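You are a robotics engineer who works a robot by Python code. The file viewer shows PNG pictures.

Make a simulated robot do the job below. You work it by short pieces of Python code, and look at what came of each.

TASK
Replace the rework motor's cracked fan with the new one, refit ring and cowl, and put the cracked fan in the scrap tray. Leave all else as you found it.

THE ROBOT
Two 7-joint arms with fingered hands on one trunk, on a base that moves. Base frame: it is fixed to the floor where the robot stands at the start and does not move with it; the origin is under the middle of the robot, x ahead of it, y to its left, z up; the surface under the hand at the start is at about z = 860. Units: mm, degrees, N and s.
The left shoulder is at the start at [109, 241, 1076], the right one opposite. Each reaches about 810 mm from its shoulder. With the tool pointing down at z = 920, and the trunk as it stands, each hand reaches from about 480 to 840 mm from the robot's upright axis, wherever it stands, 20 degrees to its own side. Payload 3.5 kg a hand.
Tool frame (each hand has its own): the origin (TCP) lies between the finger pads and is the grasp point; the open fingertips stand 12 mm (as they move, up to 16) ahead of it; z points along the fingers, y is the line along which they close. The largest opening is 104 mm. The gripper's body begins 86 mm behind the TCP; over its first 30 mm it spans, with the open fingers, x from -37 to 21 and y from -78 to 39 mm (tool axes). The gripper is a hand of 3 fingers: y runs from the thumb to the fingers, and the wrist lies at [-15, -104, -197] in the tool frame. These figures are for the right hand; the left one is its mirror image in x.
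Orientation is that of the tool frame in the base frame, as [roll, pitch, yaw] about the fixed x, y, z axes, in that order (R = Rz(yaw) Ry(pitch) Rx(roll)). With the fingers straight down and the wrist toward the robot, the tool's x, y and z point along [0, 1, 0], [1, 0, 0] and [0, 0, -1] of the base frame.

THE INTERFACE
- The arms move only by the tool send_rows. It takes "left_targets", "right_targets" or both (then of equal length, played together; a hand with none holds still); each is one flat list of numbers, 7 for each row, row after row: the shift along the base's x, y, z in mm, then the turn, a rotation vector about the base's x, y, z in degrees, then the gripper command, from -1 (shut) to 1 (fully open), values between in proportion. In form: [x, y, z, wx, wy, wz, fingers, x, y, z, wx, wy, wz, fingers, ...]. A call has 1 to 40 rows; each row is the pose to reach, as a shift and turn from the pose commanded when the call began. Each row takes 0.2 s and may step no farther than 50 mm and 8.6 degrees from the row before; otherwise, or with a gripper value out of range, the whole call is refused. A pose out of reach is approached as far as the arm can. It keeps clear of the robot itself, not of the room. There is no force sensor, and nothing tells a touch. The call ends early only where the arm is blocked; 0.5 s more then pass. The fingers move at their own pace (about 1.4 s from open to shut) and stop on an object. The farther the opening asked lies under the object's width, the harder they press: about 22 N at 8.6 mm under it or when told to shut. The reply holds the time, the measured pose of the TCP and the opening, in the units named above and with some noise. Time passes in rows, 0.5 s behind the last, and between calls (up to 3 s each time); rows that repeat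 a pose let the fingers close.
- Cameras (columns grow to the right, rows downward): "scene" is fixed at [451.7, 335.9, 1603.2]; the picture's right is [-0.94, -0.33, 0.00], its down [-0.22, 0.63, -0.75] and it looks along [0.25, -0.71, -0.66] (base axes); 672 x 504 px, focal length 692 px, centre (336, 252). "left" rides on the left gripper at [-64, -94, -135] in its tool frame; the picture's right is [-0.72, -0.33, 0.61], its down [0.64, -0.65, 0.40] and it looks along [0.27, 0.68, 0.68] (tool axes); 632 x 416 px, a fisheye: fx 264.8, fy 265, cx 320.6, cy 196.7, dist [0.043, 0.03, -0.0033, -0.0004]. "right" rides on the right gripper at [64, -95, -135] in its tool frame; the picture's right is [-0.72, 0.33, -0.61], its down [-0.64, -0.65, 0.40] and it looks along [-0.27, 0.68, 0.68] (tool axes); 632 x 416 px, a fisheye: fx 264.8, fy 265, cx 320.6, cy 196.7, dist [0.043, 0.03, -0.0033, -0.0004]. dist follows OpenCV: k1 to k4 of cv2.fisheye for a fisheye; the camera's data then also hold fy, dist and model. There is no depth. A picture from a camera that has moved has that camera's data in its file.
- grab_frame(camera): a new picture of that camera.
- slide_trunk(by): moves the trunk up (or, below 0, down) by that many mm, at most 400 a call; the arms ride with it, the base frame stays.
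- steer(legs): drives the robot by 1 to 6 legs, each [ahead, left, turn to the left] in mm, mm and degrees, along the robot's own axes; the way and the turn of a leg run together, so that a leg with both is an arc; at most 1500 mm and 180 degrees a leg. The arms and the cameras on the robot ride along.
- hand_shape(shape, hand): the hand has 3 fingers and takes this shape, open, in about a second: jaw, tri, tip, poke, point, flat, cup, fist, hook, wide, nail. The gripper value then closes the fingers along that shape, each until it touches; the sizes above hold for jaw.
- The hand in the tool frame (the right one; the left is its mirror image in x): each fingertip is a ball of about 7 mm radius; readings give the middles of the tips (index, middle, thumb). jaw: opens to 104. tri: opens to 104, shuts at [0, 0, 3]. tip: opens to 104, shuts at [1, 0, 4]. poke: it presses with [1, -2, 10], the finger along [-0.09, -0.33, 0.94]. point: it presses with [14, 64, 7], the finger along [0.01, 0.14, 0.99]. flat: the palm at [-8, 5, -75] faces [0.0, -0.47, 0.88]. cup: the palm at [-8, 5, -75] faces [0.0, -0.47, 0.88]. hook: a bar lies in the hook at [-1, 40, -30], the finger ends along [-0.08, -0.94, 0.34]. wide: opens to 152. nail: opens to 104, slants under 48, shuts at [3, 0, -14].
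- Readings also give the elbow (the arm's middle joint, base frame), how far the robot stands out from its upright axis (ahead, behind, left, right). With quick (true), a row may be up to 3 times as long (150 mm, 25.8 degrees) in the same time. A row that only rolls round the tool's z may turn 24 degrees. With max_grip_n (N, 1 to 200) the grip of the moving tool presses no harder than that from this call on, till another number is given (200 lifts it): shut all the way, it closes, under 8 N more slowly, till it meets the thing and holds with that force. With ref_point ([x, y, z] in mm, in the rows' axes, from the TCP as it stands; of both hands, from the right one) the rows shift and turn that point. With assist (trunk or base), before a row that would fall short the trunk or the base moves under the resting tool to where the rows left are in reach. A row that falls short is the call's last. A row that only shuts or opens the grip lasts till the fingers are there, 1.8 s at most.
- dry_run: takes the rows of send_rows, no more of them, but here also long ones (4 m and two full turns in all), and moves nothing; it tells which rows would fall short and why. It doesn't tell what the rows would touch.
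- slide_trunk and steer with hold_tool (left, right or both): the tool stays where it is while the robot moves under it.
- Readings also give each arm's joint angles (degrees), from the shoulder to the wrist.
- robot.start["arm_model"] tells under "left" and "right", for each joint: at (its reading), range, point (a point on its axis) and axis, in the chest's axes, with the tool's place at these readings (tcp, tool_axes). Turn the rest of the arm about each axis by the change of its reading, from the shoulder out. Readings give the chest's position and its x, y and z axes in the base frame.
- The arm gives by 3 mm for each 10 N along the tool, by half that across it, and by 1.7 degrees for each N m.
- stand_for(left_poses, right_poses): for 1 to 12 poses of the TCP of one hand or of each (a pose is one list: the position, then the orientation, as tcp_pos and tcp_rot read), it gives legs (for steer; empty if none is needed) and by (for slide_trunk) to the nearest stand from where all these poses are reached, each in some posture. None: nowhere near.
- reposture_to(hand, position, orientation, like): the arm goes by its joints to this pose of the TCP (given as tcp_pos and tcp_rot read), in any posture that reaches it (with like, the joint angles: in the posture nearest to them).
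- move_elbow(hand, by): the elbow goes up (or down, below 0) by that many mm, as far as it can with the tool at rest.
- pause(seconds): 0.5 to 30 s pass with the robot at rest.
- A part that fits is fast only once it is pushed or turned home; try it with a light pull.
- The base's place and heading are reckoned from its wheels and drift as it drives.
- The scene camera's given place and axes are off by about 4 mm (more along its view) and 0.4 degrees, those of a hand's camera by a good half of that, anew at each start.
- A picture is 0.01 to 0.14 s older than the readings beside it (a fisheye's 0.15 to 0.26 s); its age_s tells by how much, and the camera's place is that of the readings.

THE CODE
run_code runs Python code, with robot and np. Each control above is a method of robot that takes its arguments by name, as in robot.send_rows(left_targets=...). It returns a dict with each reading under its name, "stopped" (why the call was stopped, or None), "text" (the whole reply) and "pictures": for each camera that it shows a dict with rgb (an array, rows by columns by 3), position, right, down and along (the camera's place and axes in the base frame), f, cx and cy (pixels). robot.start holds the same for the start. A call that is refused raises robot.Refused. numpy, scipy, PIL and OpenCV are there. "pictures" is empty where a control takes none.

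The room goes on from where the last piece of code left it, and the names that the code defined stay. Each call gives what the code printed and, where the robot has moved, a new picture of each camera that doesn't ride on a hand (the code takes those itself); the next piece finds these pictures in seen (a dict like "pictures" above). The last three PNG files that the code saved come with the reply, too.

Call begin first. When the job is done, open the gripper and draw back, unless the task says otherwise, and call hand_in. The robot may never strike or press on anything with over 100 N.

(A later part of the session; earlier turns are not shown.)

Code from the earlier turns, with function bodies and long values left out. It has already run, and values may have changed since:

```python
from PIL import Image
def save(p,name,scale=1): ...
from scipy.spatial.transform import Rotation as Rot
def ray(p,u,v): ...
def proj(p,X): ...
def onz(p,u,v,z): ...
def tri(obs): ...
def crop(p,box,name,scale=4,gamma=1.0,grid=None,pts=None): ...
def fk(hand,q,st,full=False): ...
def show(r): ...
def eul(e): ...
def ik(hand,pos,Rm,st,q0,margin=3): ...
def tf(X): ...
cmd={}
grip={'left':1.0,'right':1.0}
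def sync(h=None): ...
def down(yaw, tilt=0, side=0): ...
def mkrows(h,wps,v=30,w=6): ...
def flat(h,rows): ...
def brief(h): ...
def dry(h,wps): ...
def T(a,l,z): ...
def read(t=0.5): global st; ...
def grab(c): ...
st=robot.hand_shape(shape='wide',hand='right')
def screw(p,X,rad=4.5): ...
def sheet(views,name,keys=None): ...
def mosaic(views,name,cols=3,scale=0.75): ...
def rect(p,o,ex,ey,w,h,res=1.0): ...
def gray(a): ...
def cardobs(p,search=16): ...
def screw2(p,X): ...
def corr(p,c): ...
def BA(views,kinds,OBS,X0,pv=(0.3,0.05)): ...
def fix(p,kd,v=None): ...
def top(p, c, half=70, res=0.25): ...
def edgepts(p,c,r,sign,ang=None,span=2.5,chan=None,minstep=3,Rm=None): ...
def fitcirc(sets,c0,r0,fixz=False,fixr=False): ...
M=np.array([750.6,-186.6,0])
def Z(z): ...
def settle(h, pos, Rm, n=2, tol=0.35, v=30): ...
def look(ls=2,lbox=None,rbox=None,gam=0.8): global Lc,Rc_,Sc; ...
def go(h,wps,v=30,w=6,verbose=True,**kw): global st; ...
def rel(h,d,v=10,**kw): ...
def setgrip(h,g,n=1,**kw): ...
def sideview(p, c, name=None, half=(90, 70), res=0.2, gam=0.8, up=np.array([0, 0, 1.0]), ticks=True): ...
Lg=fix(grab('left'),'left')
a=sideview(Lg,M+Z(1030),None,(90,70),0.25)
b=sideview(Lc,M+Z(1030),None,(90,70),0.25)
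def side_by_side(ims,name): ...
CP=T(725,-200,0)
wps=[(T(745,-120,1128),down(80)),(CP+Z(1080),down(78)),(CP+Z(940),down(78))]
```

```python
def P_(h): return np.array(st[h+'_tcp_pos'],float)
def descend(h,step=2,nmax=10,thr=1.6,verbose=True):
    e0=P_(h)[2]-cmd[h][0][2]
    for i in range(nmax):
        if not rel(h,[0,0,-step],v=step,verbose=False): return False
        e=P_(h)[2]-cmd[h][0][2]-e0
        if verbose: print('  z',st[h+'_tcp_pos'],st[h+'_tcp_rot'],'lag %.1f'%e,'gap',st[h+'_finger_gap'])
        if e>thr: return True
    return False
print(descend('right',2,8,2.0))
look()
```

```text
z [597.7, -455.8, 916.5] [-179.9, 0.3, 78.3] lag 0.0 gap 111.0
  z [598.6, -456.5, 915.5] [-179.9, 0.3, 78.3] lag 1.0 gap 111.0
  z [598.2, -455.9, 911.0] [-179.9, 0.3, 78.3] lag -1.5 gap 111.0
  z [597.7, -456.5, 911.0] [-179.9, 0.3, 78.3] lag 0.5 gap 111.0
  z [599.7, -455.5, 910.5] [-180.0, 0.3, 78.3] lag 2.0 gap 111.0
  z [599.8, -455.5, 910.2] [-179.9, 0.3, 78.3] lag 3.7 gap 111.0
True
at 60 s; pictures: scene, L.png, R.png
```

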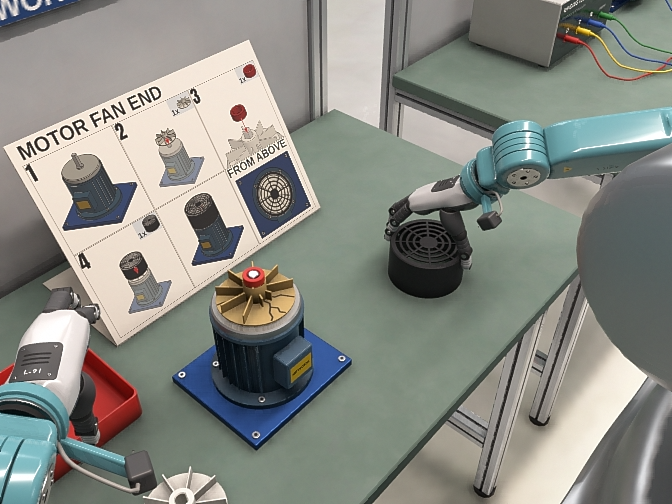

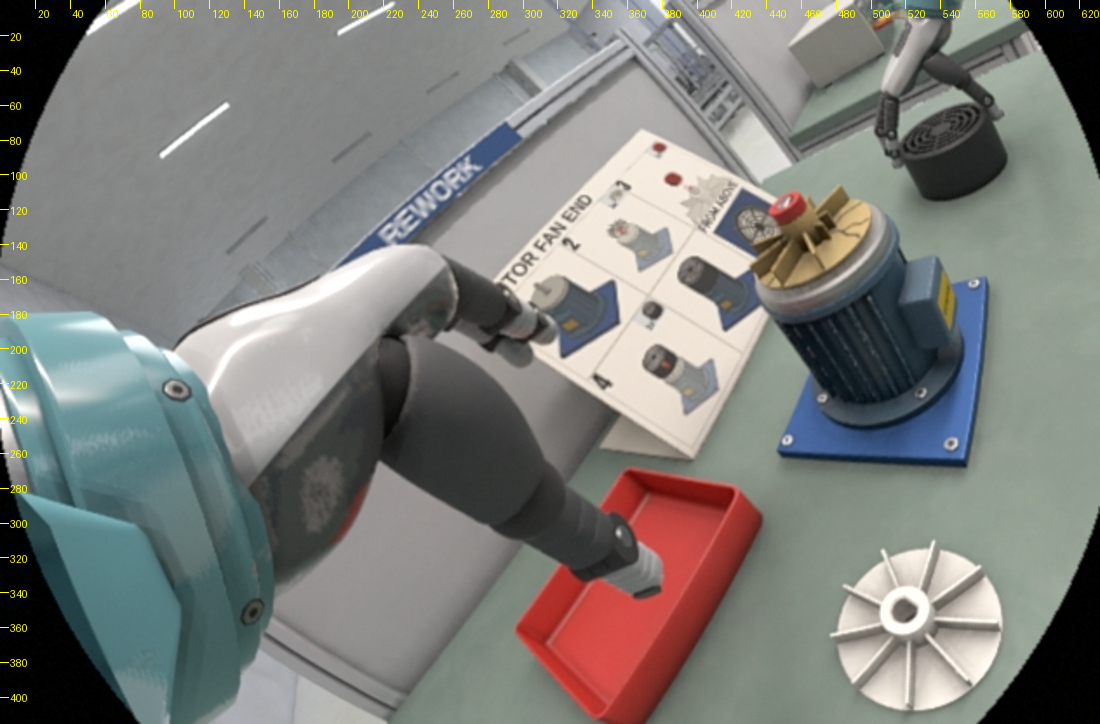

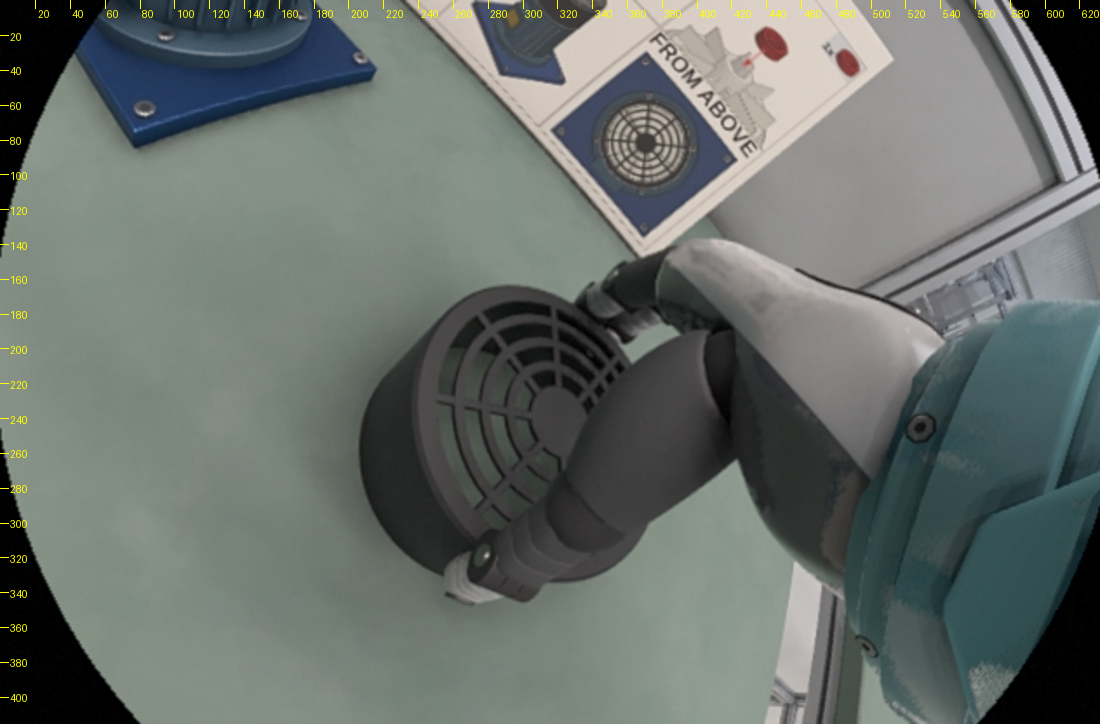

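```python
rel('right',[0,0,2.5])
COWL_PUT=dict(pos=P_('right'),rot=st['right_tcp_rot'])
setgrip('right',0.85)
go('right',[(cmd['right'][0]+Z(50),None),(CP+Z(1090),down(80))],v=25)
st=robot.hand_shape(shape='jaw',hand='right'); grip['right']=1.0
RV2=[]
setgrip('right',-0.2)
for pos,Rm in [(M+T(-25,-70,1075),down(85,15)),(M+T(0,-25,1070),down(100,0)),(M+T(30,-40,1070),down(55,0))]:
    if not go('right',[(pos,Rm)]): break
    RV2.append(fix(grab('right'),'right'))
side_by_side([sideview(p,M+Z(1030),None,(55,55),0.2) for p in RV2],'a.png')
side_by_side([Image.fromarray(top(p,M+Z(1040),22,0.1)) for p in RV2+[Sc]],'b.png')
```

```text
right pos [597.8, -458.0, 908.4] rot [-179.9, 0.3, 78.3] gap 111.0 err [ 0.51 -0.97 -1.1 ] [-0.3  0.2  0.3] stop None
right pos [597.9, -457.8, 908.5] rot [-180.0, 0.3, 78.3] gap 141.6 err [ 0.61 -0.77 -1.  ] [-0.3  0.1  0.3] stop None
right pos [598.9, -455.5, 1090.5] rot [-179.8, 0.4, 79.9] gap 141.1 err [1.61 1.53 0.5 ] [-0.4  0.3 -0.1] stop None
right pos [598.6, -453.9, 1091.9] rot [-179.9, 0.4, 79.9] gap 40.1 err [1.31 3.13 1.9 ] [-0.4  0.2 -0.1] stop None
right pos [704.0, -241.7, 1075.0] rot [165.4, 0.5, 85.0] gap 41.4 err [2.8  0.44 0.  ] [-0.5  0.4 -0. ] stop None
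right pos [742.0, -209.7, 1070.2] rot [-179.9, 0.2, 100.3] gap 41.4 err [0.77 0.08 0.2 ] [-0.2  0.1  0.3] stop None
right pos [763.1, -233.1, 1069.2] rot [-179.6, 0.1, 55.1] gap 41.4 err [-0.33  1.83 -0.8 ] [0.1 0.4 0.1] stop None
at 72 s; pictures: scene, a.png, b.png
```

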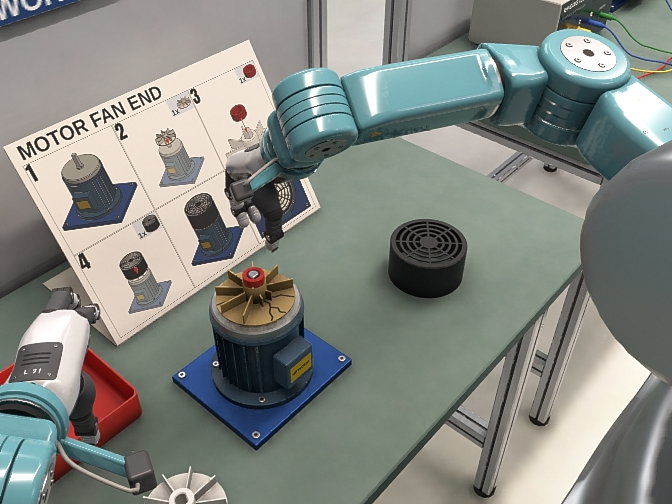

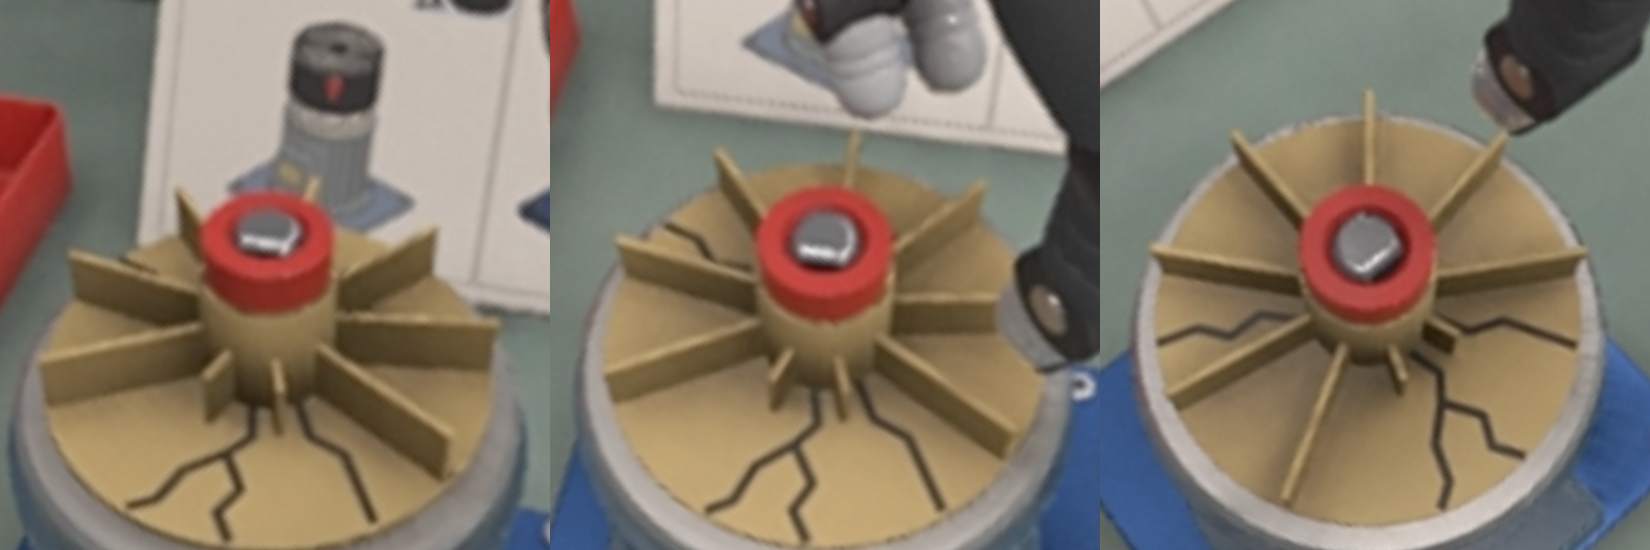

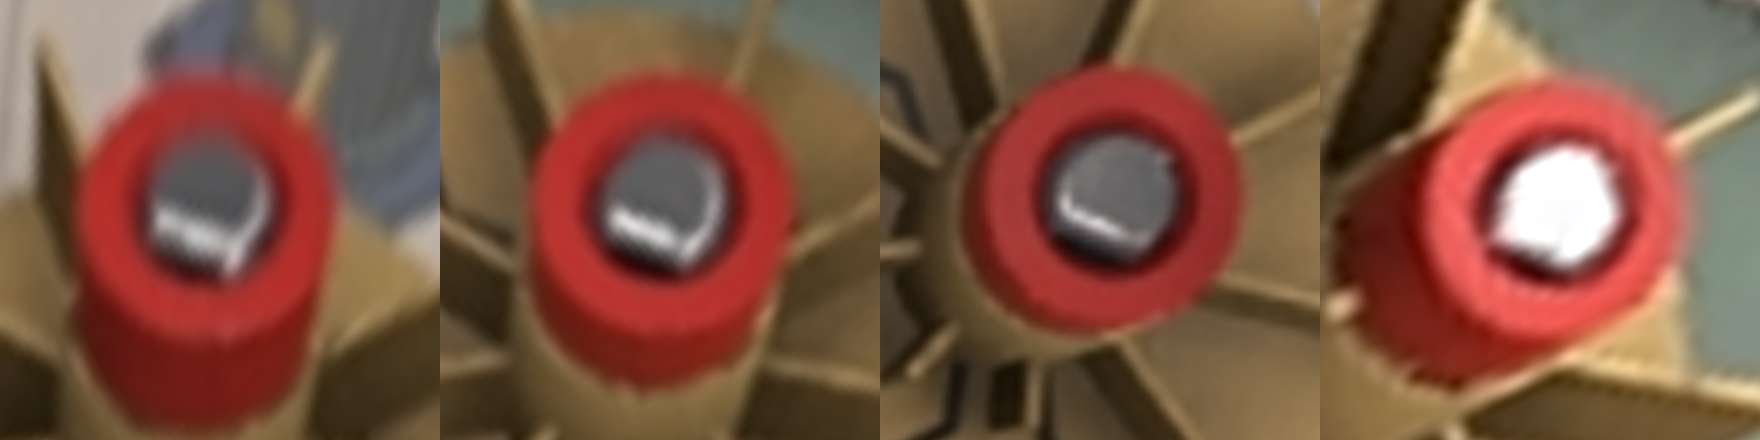

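```python
RED=[1,-1,0]
x=np.r_[M[:2],1040,13.]
for it in range(3):
    sets=[]
    for p in RV2+[Lc,Sc]:
        az=np.degrees(np.arctan2(*(M-p['position'])[1::-1]))
        sets.append((p,edgepts(p,x[:3],x[3],-1,ang=az+np.arange(-80,81,8),span=2,chan=RED)))
    x,e,n=fitcirc(sets,x[:3],x[3]); print(x,e,n)
def tips(h,n=6):
    a=[]
    for i in range(n): a.append(read()[h+'_fingertips'])
    return np.mean(a,0)
go('right',[(M+T(0,0,1075),down(85))])
for sh in ('tri','jaw'):
    st=robot.hand_shape(shape=sh,hand='right'); grip['right']=1.0
    for g in (-0.25,-0.5):
        setgrip('right',g,verbose=False); read(); print(sh,g,st['right_finger_gap'],st['right_fingertips'])
    look()
    sideview(Lc,M+Z(1060),sh+'.png',(60,60),0.15)
side_by_side([Image.open('tri.png'),Image.open('jaw.png')],'a.png')
```

```text
[ 751.26 -186.6  1041.4    12.84] 0.23446361054227527 74
[ 751.36 -186.69 1041.27   12.93] 0.2795180862970641 90
[ 751.36 -186.68 1041.22   12.95] 0.2722377287278981 88
right pos [749.7, -185.5, 1074.4] rot [-179.9, 0.2, 84.9] gap 41.4 err [-0.9  1.1 -0.6] [-0.2  0.1 -0.1] stop None
tri -0.25 40.3 [[8.9, 27.9, 4.5], [-8.8, 26.9, 3.7], [-0.2, -26.7, 3.5]]
tri -0.5 25.9 [[8.5, 18.7, 3.7], [-8.9, 20.2, 2.8], [0.0, -20.9, 2.1]]
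jaw -0.25 39.6 [[6.5, 25.6, 4.3], [-11.3, 27.9, 3.8], [-0.5, -27.4, 2.7]]
jaw -0.5 25.5 [[5.4, 19.7, 4.0], [-11.1, 20.5, 4.2], [0.0, -20.7, 3.8]]
at 84 s; pictures: scene, R.png, jaw.png, a.png
```

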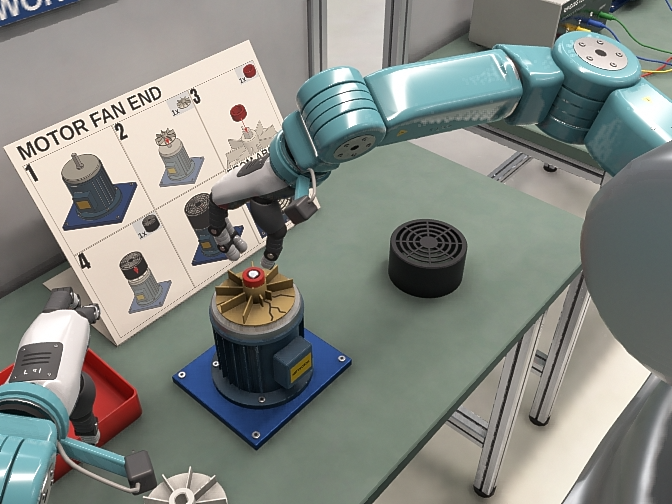

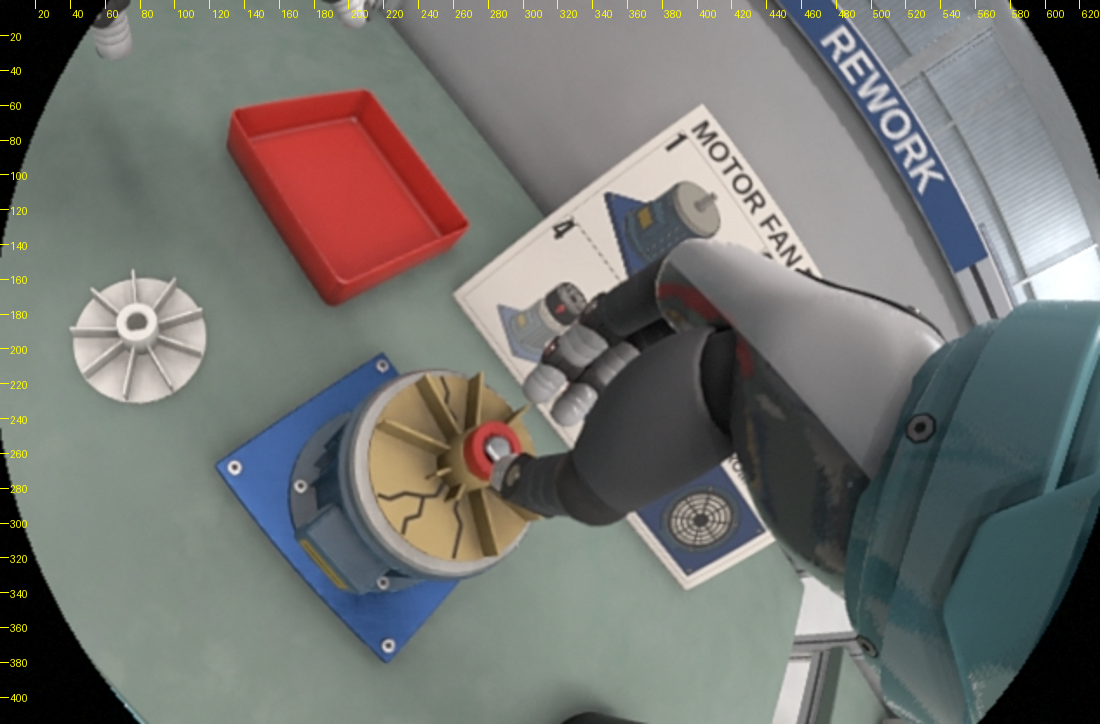

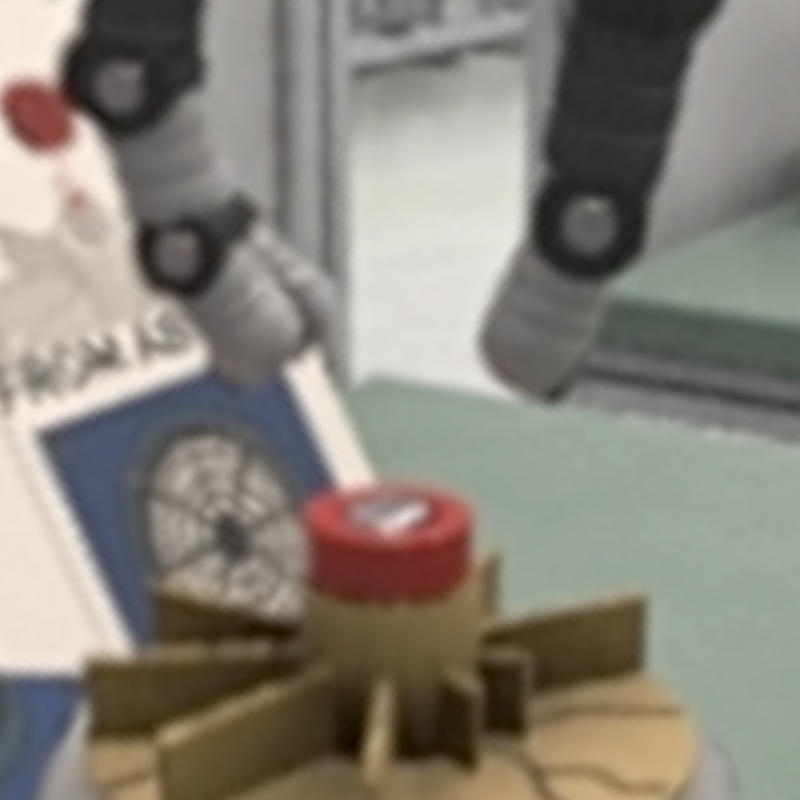

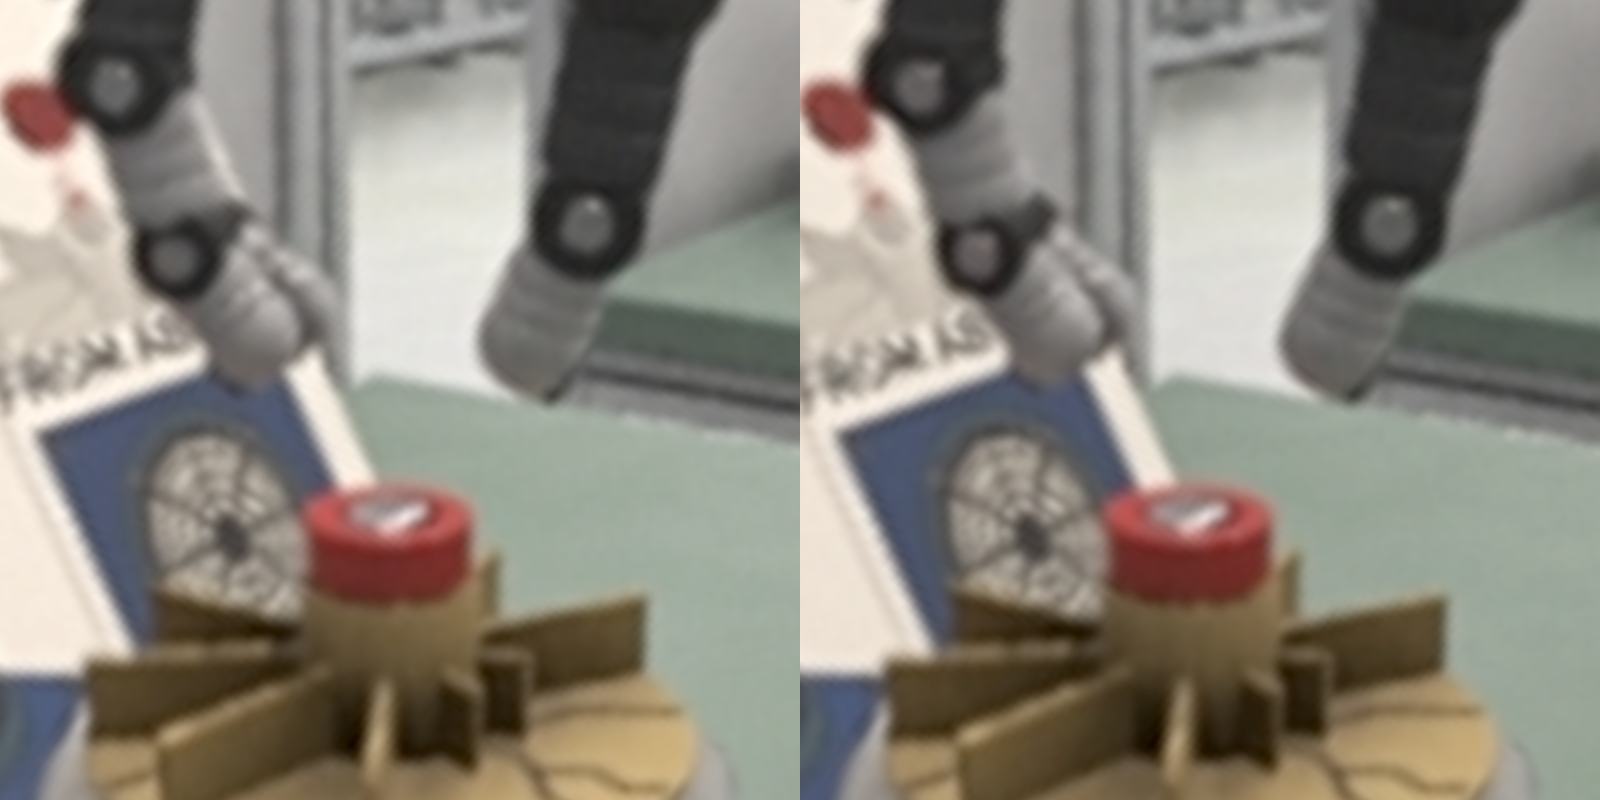

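```python
REF=dict(L=Lc,S=Sc,R=Rc_,RV2=RV2)
M=np.array([751.0,-186.6,0])
st=robot.hand_shape(shape='tri',hand='right'); grip['right']=1.0
setgrip('right',-0.25,verbose=False)
def servo(h,pos,Rm=None,n=4,tol=0.5,gain=0.6,axes=(1,1,1),quiet=False):
    pos=np.array(pos,float); ax=np.array(axes,float)
    for i in range(n+1):
        e=(pos-P_(h))*ax
        rv=Rot.from_matrix(Rm@eul(st[h+'_tcp_rot']).T).as_rotvec() if Rm is not None else np.zeros(3)
        if (np.linalg.norm(e)<tol and np.degrees(np.linalg.norm(rv))<0.3) or i==n: break
        go(h,[(cmd[h][0]+gain*e,Rot.from_rotvec(gain*rv).as_matrix()@cmd[h][1])],verbose=False)
    if not quiet: print(h,'at',st[h+'_tcp_pos'],st[h+'_tcp_rot'],'off',P_(h)-pos,'gap',st[h+'_finger_gap'],'tries',i)
RG=down(85)
tgt=M-1.0*RG[:,1]
go('right',[(tgt+Z(1055),RG)],v=8); servo('right',tgt+Z(1055),RG)
rel('right',[0,0,-15],v=4); servo('right',tgt+Z(1040),RG)
look()
side_by_side([sideview(Lc,M+Z(1040),None,(45,45),0.15),sideview(Rc_,M+Z(1040),None,(45,45),0.15)],'a.png')
```

```text
right pos [750.7, -185.0, 1053.7] rot [-179.8, 0.1, 84.8] gap 39.3 err [ 0.7   1.51 -1.3 ] [-0.1  0.2 -0.2] stop None
right at [750.1, -187.1, 1055.5] [179.7, 0.0, 84.9] off [ 0.1  -0.59  0.5 ] gap 39.3 tries 4
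right pos [750.7, -187.0, 1040.8] rot [179.7, 0.0, 84.9] gap 39.3 err [1.95 0.86 0.32] [-0.2 -0.  -0. ] stop None
right at [748.4, -187.3, 1040.6] [179.8, 0.0, 84.9] off [-1.6  -0.79  0.6 ] gap 39.3 tries 4
at 93 s; pictures: scene, L.png, R.png, a.png
```

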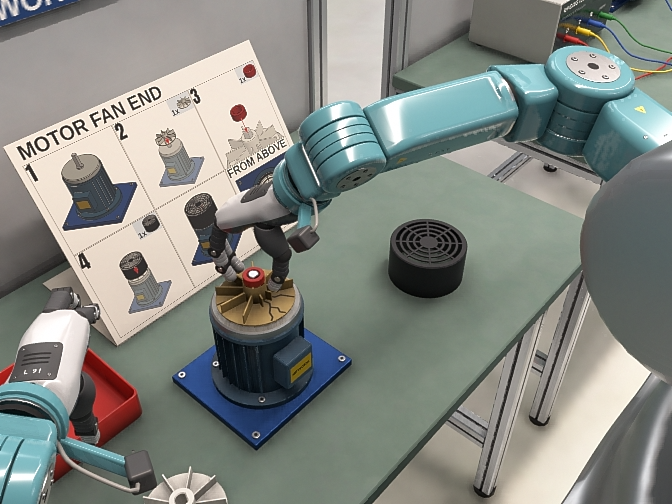

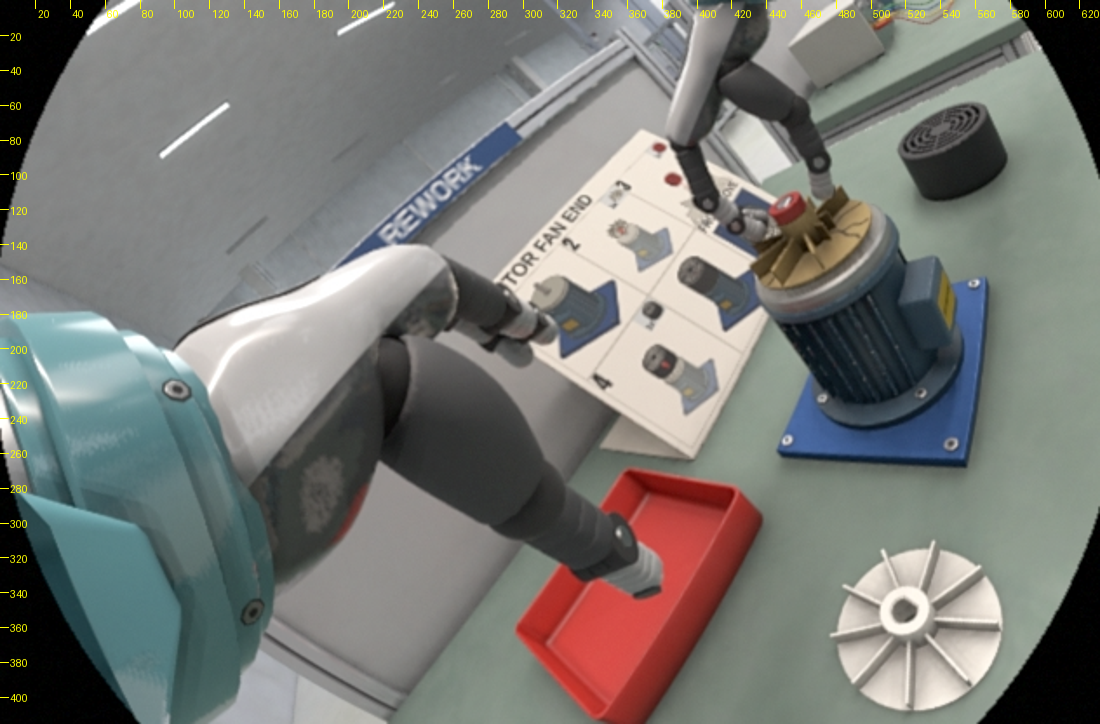

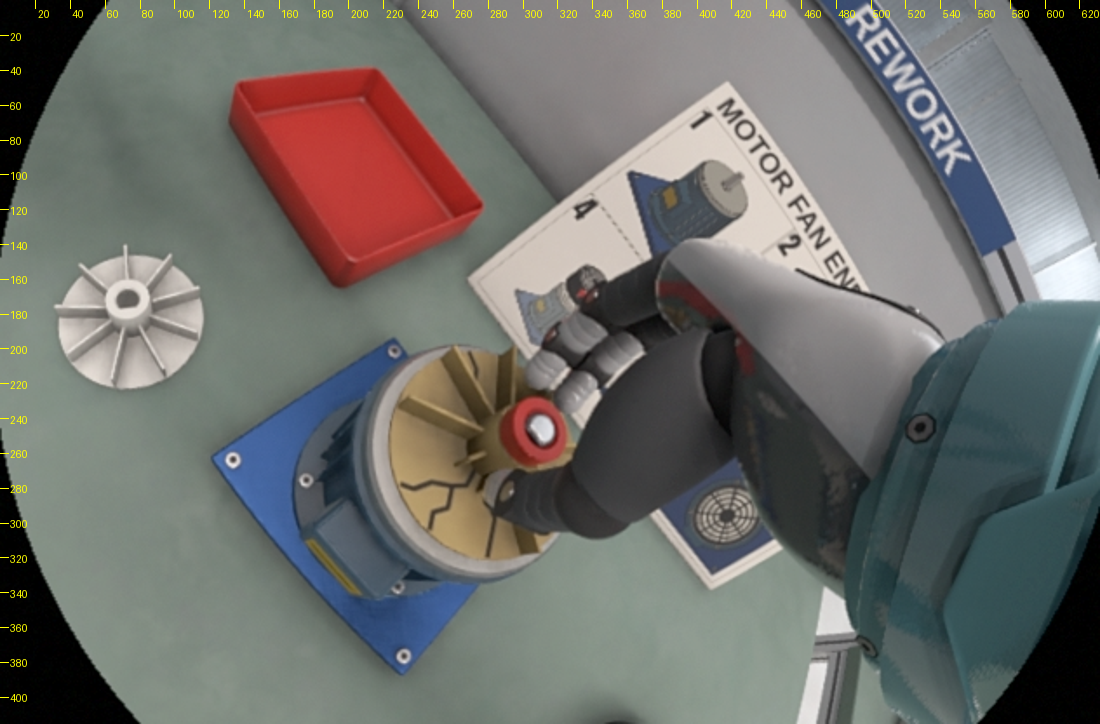

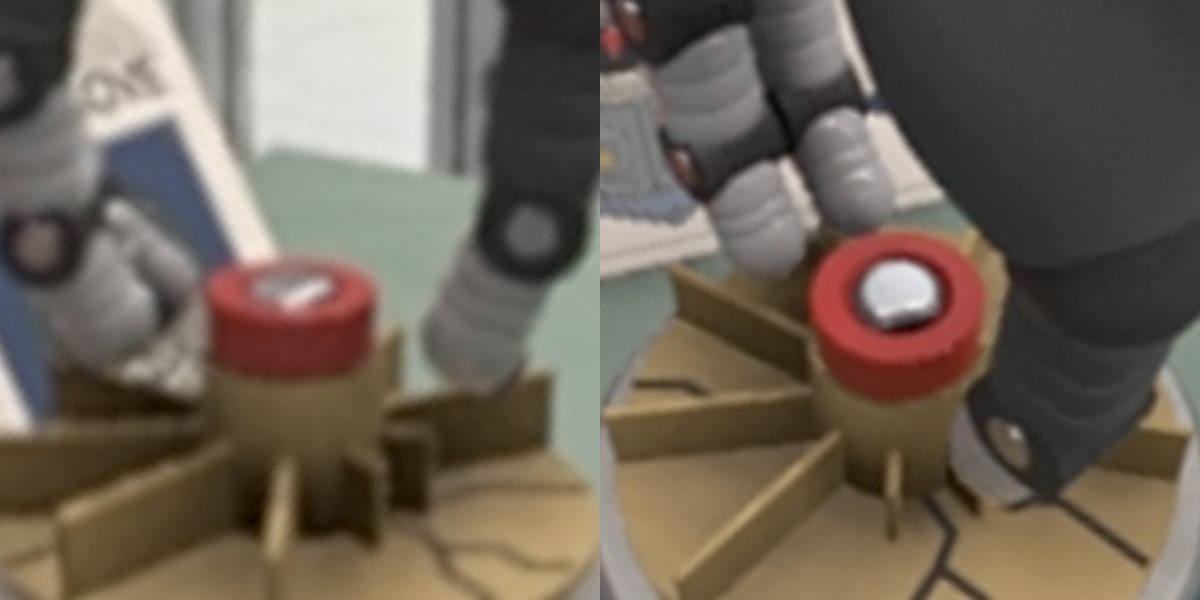

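```python
rel('right',[0.8,0.3,-0.3])
setgrip('right',-1,n=2); read(); brief('right'); print(st['right_fingertips'])
look(); a=sideview(Lc,M+Z(1040),None,(40,45),0.15); Rring0=Rc_; print(P_('right'))
for i in range(4):
    rel('right',[0,0,2],v=2); print(st['right_fingertips'])
look()
side_by_side([a,sideview(Lc,M+Z(1040),None,(40,45),0.15),sideview(Rc_,M+Z(1040),None,(40,45),0.15)],'a.png')
import os; os.remove('L.png'); os.remove('R.png')
```

```text
right pos [750.8, -188.0, 1038.8] rot [179.7, 0.0, 84.9] gap 39.3 err [ 0.58  0.07 -0.9 ] [-0.5 -0.  -0.3] stop None
right pos [750.5, -187.9, 1038.3] rot [179.7, 0.0, 84.9] gap 19.3 err [ 0.28  0.17 -1.4 ] [-0.5 -0.  -0.3] stop None
right pos [750.7, -188.1, 1038.4] rot [179.7, 0.0, 84.9] gap 18.5 err [ 0.48 -0.03 -1.3 ] [-0.5 -0.  -0.3] stop None
[[9.0, 14.7, 3.8], [-8.9, 15.1, 3.5], [0.4, -17.9, 2.0]]
[ 750.7 -188.1 1038.4]
right pos [750.6, -188.1, 1038.7] rot [179.8, 0.0, 84.9] gap 18.4 err [ 0.38 -0.03 -3.  ] [-0.5  0.1 -0.3] stop None
[[9.0, 14.7, 3.8], [-8.9, 15.1, 3.5], [0.4, -17.9, 2.0]]
right pos [753.0, -188.7, 1044.1] rot [179.7, 0.0, 84.9] gap 18.1 err [ 2.78 -0.63  0.4 ] [-0.5 -0.  -0.3] stop None
[[8.5, 13.4, 3.6], [-8.7, 13.4, 3.8], [0.4, -17.9, 2.0]]
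right pos [751.1, -188.1, 1046.9] rot [179.7, 0.0, 84.9] gap 18.1 err [ 0.88 -0.03  1.2 ] [-0.5 -0.  -0.3] stop None
[[8.5, 13.4, 3.6], [-8.7, 13.4, 3.8], [0.4, -17.9, 2.0]]
right pos [750.6, -186.0, 1046.4] rot [179.7, 0.0, 84.9] gap 18.1 err [ 0.38  2.07 -1.3 ] [-0.5 -0.  -0.3] stop None
[[8.5, 13.4, 3.6], [-8.7, 13.4, 3.8], [0.4, -17.9, 2.0]]
at 97 s; pictures: scene, a.png
```

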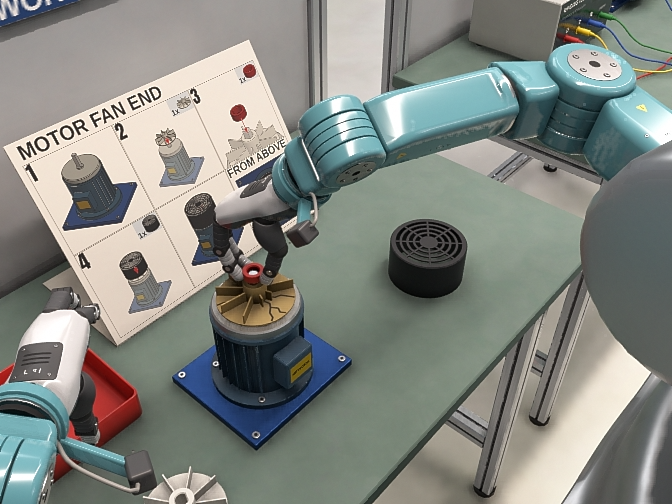

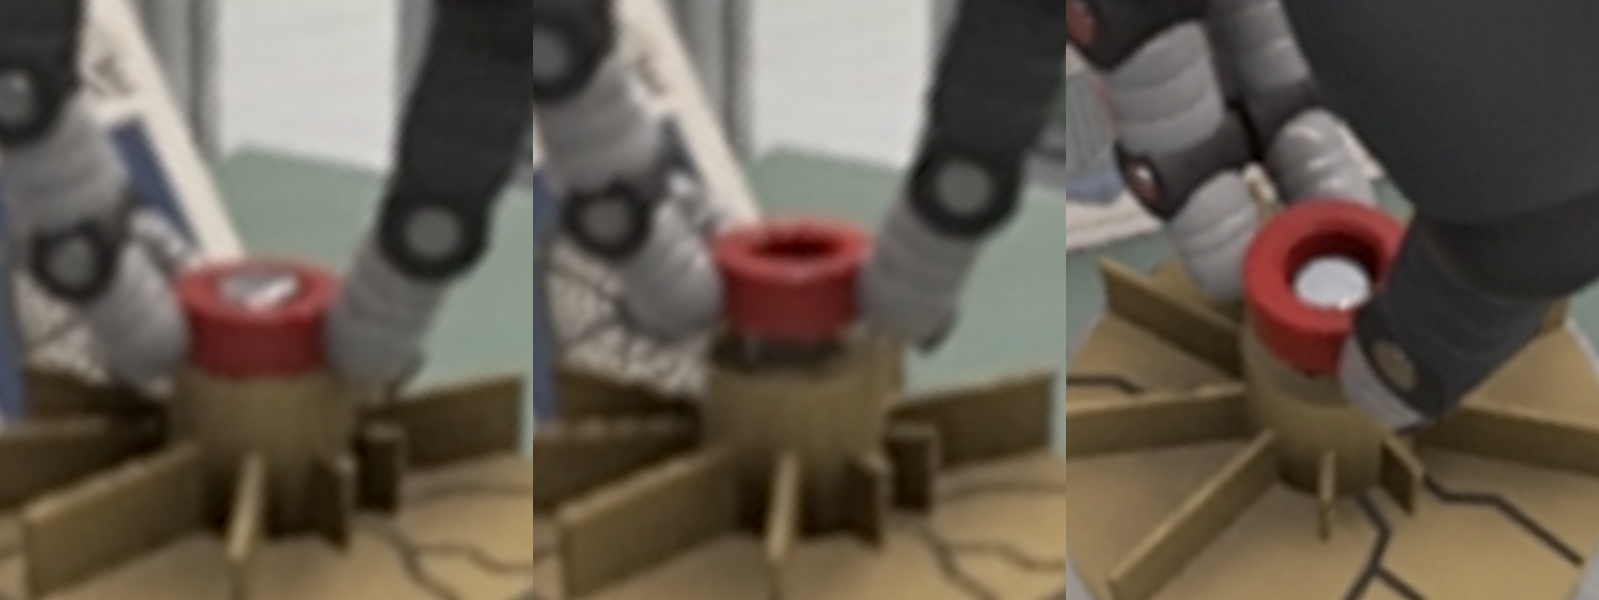

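```python
rel('right',[0,0,10],v=3); rel('right',[0,0,25],v=8)
look(); RINGV=dict(L=Lc,R=Rc_,S=Sc,pos=P_('right'),rot=st['right_tcp_rot'])
a=sideview(Lc,M+Z(1055),None,(50,50),0.15); b=sideview(Rc_,M+Z(1060),None,(50,50),0.15)
side_by_side([a,b],'a.png'); os.remove('L.png'); os.remove('R.png')
MOUNT={'right':(np.array([64,-95,-135.]),np.array([[-0.72,0.33,-0.61],[-0.64,-0.65,0.40],[-0.27,0.68,0.68]])),'left':(np.array([-64,-94,-135.]),np.array([[-0.72,-0.33,0.61],[0.64,-0.65,0.40],[0.27,0.68,0.68]]))}
def vcam(h,pos,Rm):
    o,B=MOUNT[h]; q=dict(Lc if h=='left' else Rc_); q['position']=pos+Rm@o; q['right'],q['down'],q['along']=(Rm@B.T).T; return q
for a_,l_,z_,yaw,tilt in [(770,-40,1040,105,45),(780,-30,1030,100,50),(760,-30,1030,110,50),(790,-20,1030,95,50)]:
    q=vcam('right',T(a_,l_,z_),down(yaw,tilt)); print(tf(q['position']),proj(q,M+Z(1040)),np.linalg.norm(q['position']-M-Z(1040)))
    dry('right',[(T(750,-40,1090),down(95,20)),(T(a_,l_,z_),down(yaw,tilt))])
print(tf(M))
```

```text
right pos [752.8, -186.7, 1059.6] rot [179.7, -0.1, 85.3] gap 18.0 err [2.58 1.37 1.9 ] [-0.4 -0.   0.1] stop None
right pos [751.7, -187.5, 1083.1] rot [179.7, -0.1, 85.3] gap 18.0 err [1.48 0.57 0.4 ] [-0.4 -0.   0.1] stop None
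[ 601.6   -86.76 1068.28] [201.5  131.81] 256.818206901233
every row is in reach
right fingertips at the last pose, as now bent (base frame): [[709.0, -313.0, 1047.0], [715.0, -330.0, 1048.0], [688.0, -328.0, 1026.0]]
[ 606.6   -62.89 1044.  ] [194.85 122.88] 234.10453867769107
every row is in reach
right fingertips at the last pose, as now bent (base frame): [[723.0, -308.0, 1038.0], [726.0, -326.0, 1039.0], [702.0, -321.0, 1015.0]]
[ 594.94  -92.5  1044.  ] [222.19 146.26] 263.9648997123898
every row is in reach
right fingertips at the last pose, as now bent (base frame): [[702.0, -299.0, 1038.0], [709.0, -316.0, 1039.0], [684.0, -315.0, 1015.0]]
[ 614.39  -37.65 1044.  ] [187.65 117.22] 210.64875527347314
every row is in reach
right fingertips at the last pose, as now bent (base frame): [[737.0, -304.0, 1038.0], [739.0, -322.0, 1039.0], [715.0, -315.0, 1015.0]]
[766.22 108.32   0.  ]
at 100 s; pictures: scene, a.png
```

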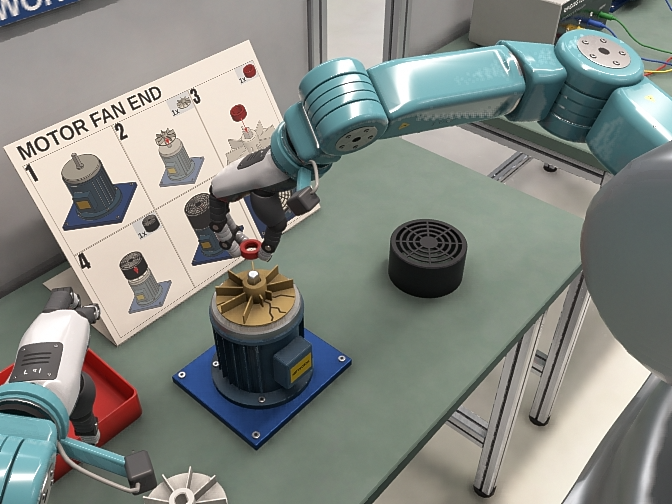

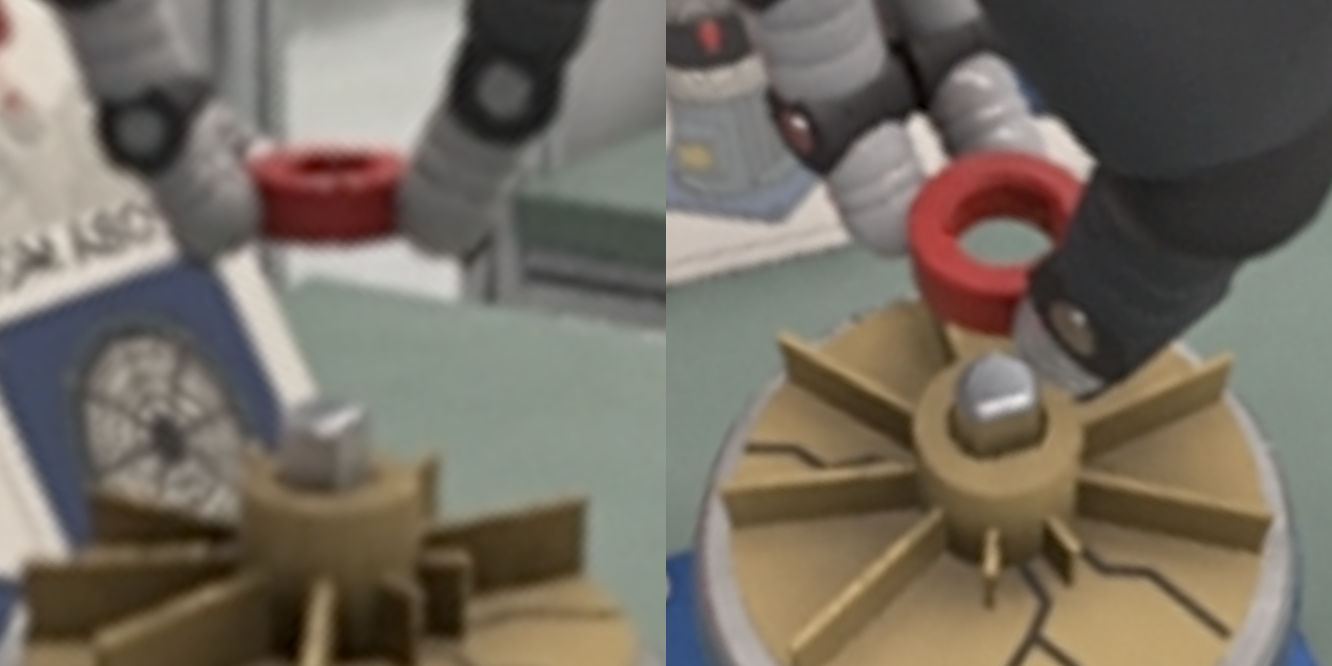

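```python
go('right',[(T(760,-40,1090),down(95,20)),(T(790,-25,1030),down(95,50))],v=20,w=5)
print(st['right_joint angles'],st['right_elbow'])
look()
st=robot.hand_shape(shape='tri',hand='left'); grip['left']=1.0
setgrip('left',-0.2,verbose=False); print(st['left_fingertips'])
for yaw in (20,40,60,80,100):
    print(yaw); dry('left',[(M+T(0,60,1110),down(yaw,10)),(M+Z(1080),down(yaw)),(M+Z(1030),down(yaw))])
```

```text
right pos [723.7, -317.4, 1029.3] rot [130.4, 0.3, 94.8] gap 18.4 err [ 0.59  1.72 -0.7 ] [-0.3  0.4 -0.2] stop None
[35.8, 47.0, -31.8, 117.3, -163.3, 28.2, -142.2] [252.1, -430.8, 1003.3]
[[-9.1, 27.9, 4.0], [9.0, 27.7, 3.6], [0.3, -29.2, 2.5]]
20
every row is in reach
left fingertips at the last pose, as now bent (base frame): [[753.0, -214.0, 1026.0], [770.0, -209.0, 1026.0], [742.0, -159.0, 1027.0]]
40
every row is in reach
left fingertips at the last pose, as now bent (base frame): [[763.0, -212.0, 1026.0], [777.0, -201.0, 1026.0], [734.0, -164.0, 1027.0]]
60
every row is in reach
left fingertips at the last pose, as now bent (base frame): [[771.0, -207.0, 1026.0], [781.0, -192.0, 1026.0], [727.0, -171.0, 1027.0]]
80
every row is in reach
left fingertips at the last pose, as now bent (base frame): [[777.0, -199.0, 1026.0], [781.0, -182.0, 1026.0], [724.0, -181.0, 1027.0]]
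100
every row is in reach
left fingertips at the last pose, as now bent (base frame): [[780.0, -190.0, 1026.0], [778.0, -172.0, 1026.0], [724.0, -191.0, 1027.0]]
at 106 s; pictures: scene, L.png, R.png
```

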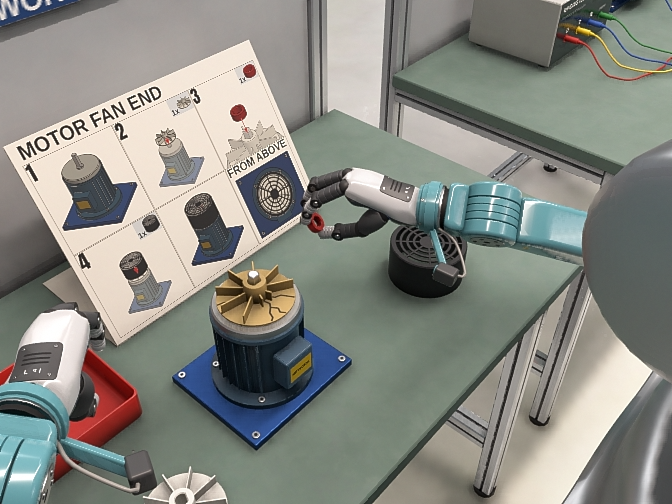

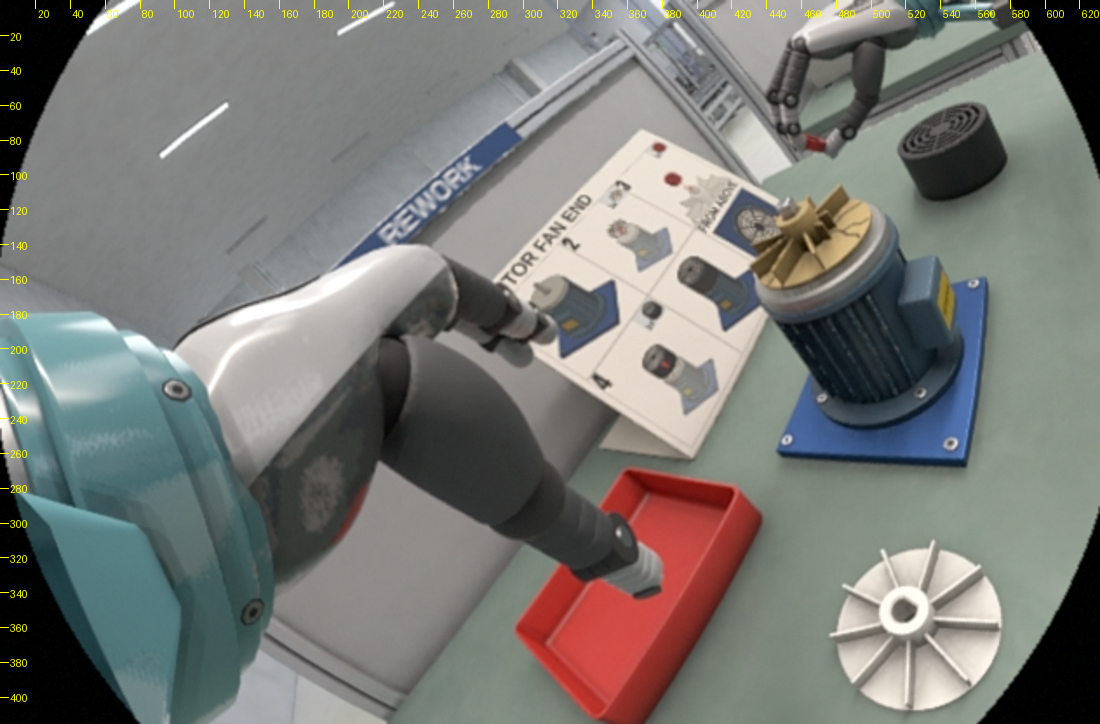

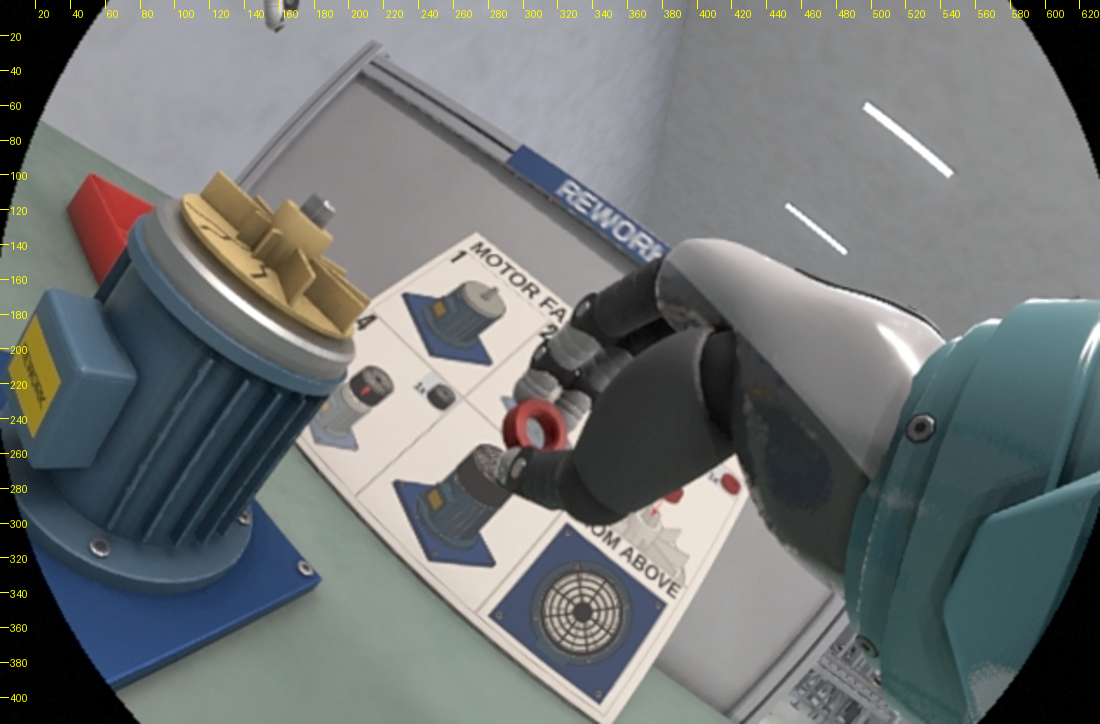

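```python
REF['Rside']=Rc_
F=np.array([755,27,0.])
LV=[]
poses=[(F+T(60,45,960),down(70)),(F+T(10,40,940),down(100)),(F+T(20,10,950),down(45,10)),(F+T(10,0,1090),down(70,10)),(M+T(0,50,1085),down(85)),(M+T(45,15,1075),down(55)),(M+T(0,20,1075),down(25,10)),(M+T(0,0,1070),down(50))]
dry('left',poses)
for pos,Rm in poses:
    if not go('left',[(pos,Rm)],v=25): break
    LV.append(grab('left'))
mosaic(LV,'a.png')
print(st['left_joint angles'],st['chest position'])
```

```text
every row is in reach
left fingertips at the last pose, as now bent (base frame): [[767.0, -210.0, 1066.0], [779.0, -197.0, 1066.0], [730.0, -167.0, 1067.0]]
left pos [826.5, 45.7, 959.4] rot [179.9, -0.2, 70.2] gap 42.0 err [-0.99 -0.55 -0.6 ] [ 0.2 -0.2  0.2] stop None
left pos [780.2, 60.0, 940.4] rot [179.8, -0.1, 99.9] gap 42.0 err [ 0.94 -0.34  0.4 ] [ 0.1 -0.2 -0.1] stop None
left pos [777.9, 30.1, 950.1] rot [169.9, -0.1, 44.9] gap 42.0 err [0.61 1.32 0.1 ] [-0.  -0.1 -0.1] stop None
left pos [763.0, 26.3, 1089.8] rot [170.1, -0.1, 70.1] gap 42.0 err [-1.27  3.05 -0.2 ] [0.1 0.1 0.1] stop None
left pos [768.8, -137.9, 1083.9] rot [-180.0, 0.1, 85.0] gap 42.0 err [-0.93  2.34 -1.1 ] [-0.1  0.  -0. ] stop None
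left pos [799.4, -188.4, 1075.1] rot [180.0, 0.0, 54.8] gap 42.0 err [1.06 1.15 0.1 ] [ 0.  -0.  -0.2] stop None
left pos [760.7, -168.2, 1075.7] rot [169.8, -0.2, 25.0] gap 42.0 err [ 2.21 -0.14  0.7 ] [-0.1 -0.3 -0. ] stop None
left pos [752.0, -185.3, 1071.6] rot [179.8, 0.2, 50.2] gap 42.0 err [1.  1.3 1.6] [-0.3 -0.   0.2] stop None
[99.8, 8.7, -75.6, 82.1, 59.7, -82.1, 53.0] [281.5, 40.2, 1184.8]
at 121 s; pictures: scene, a.png
```

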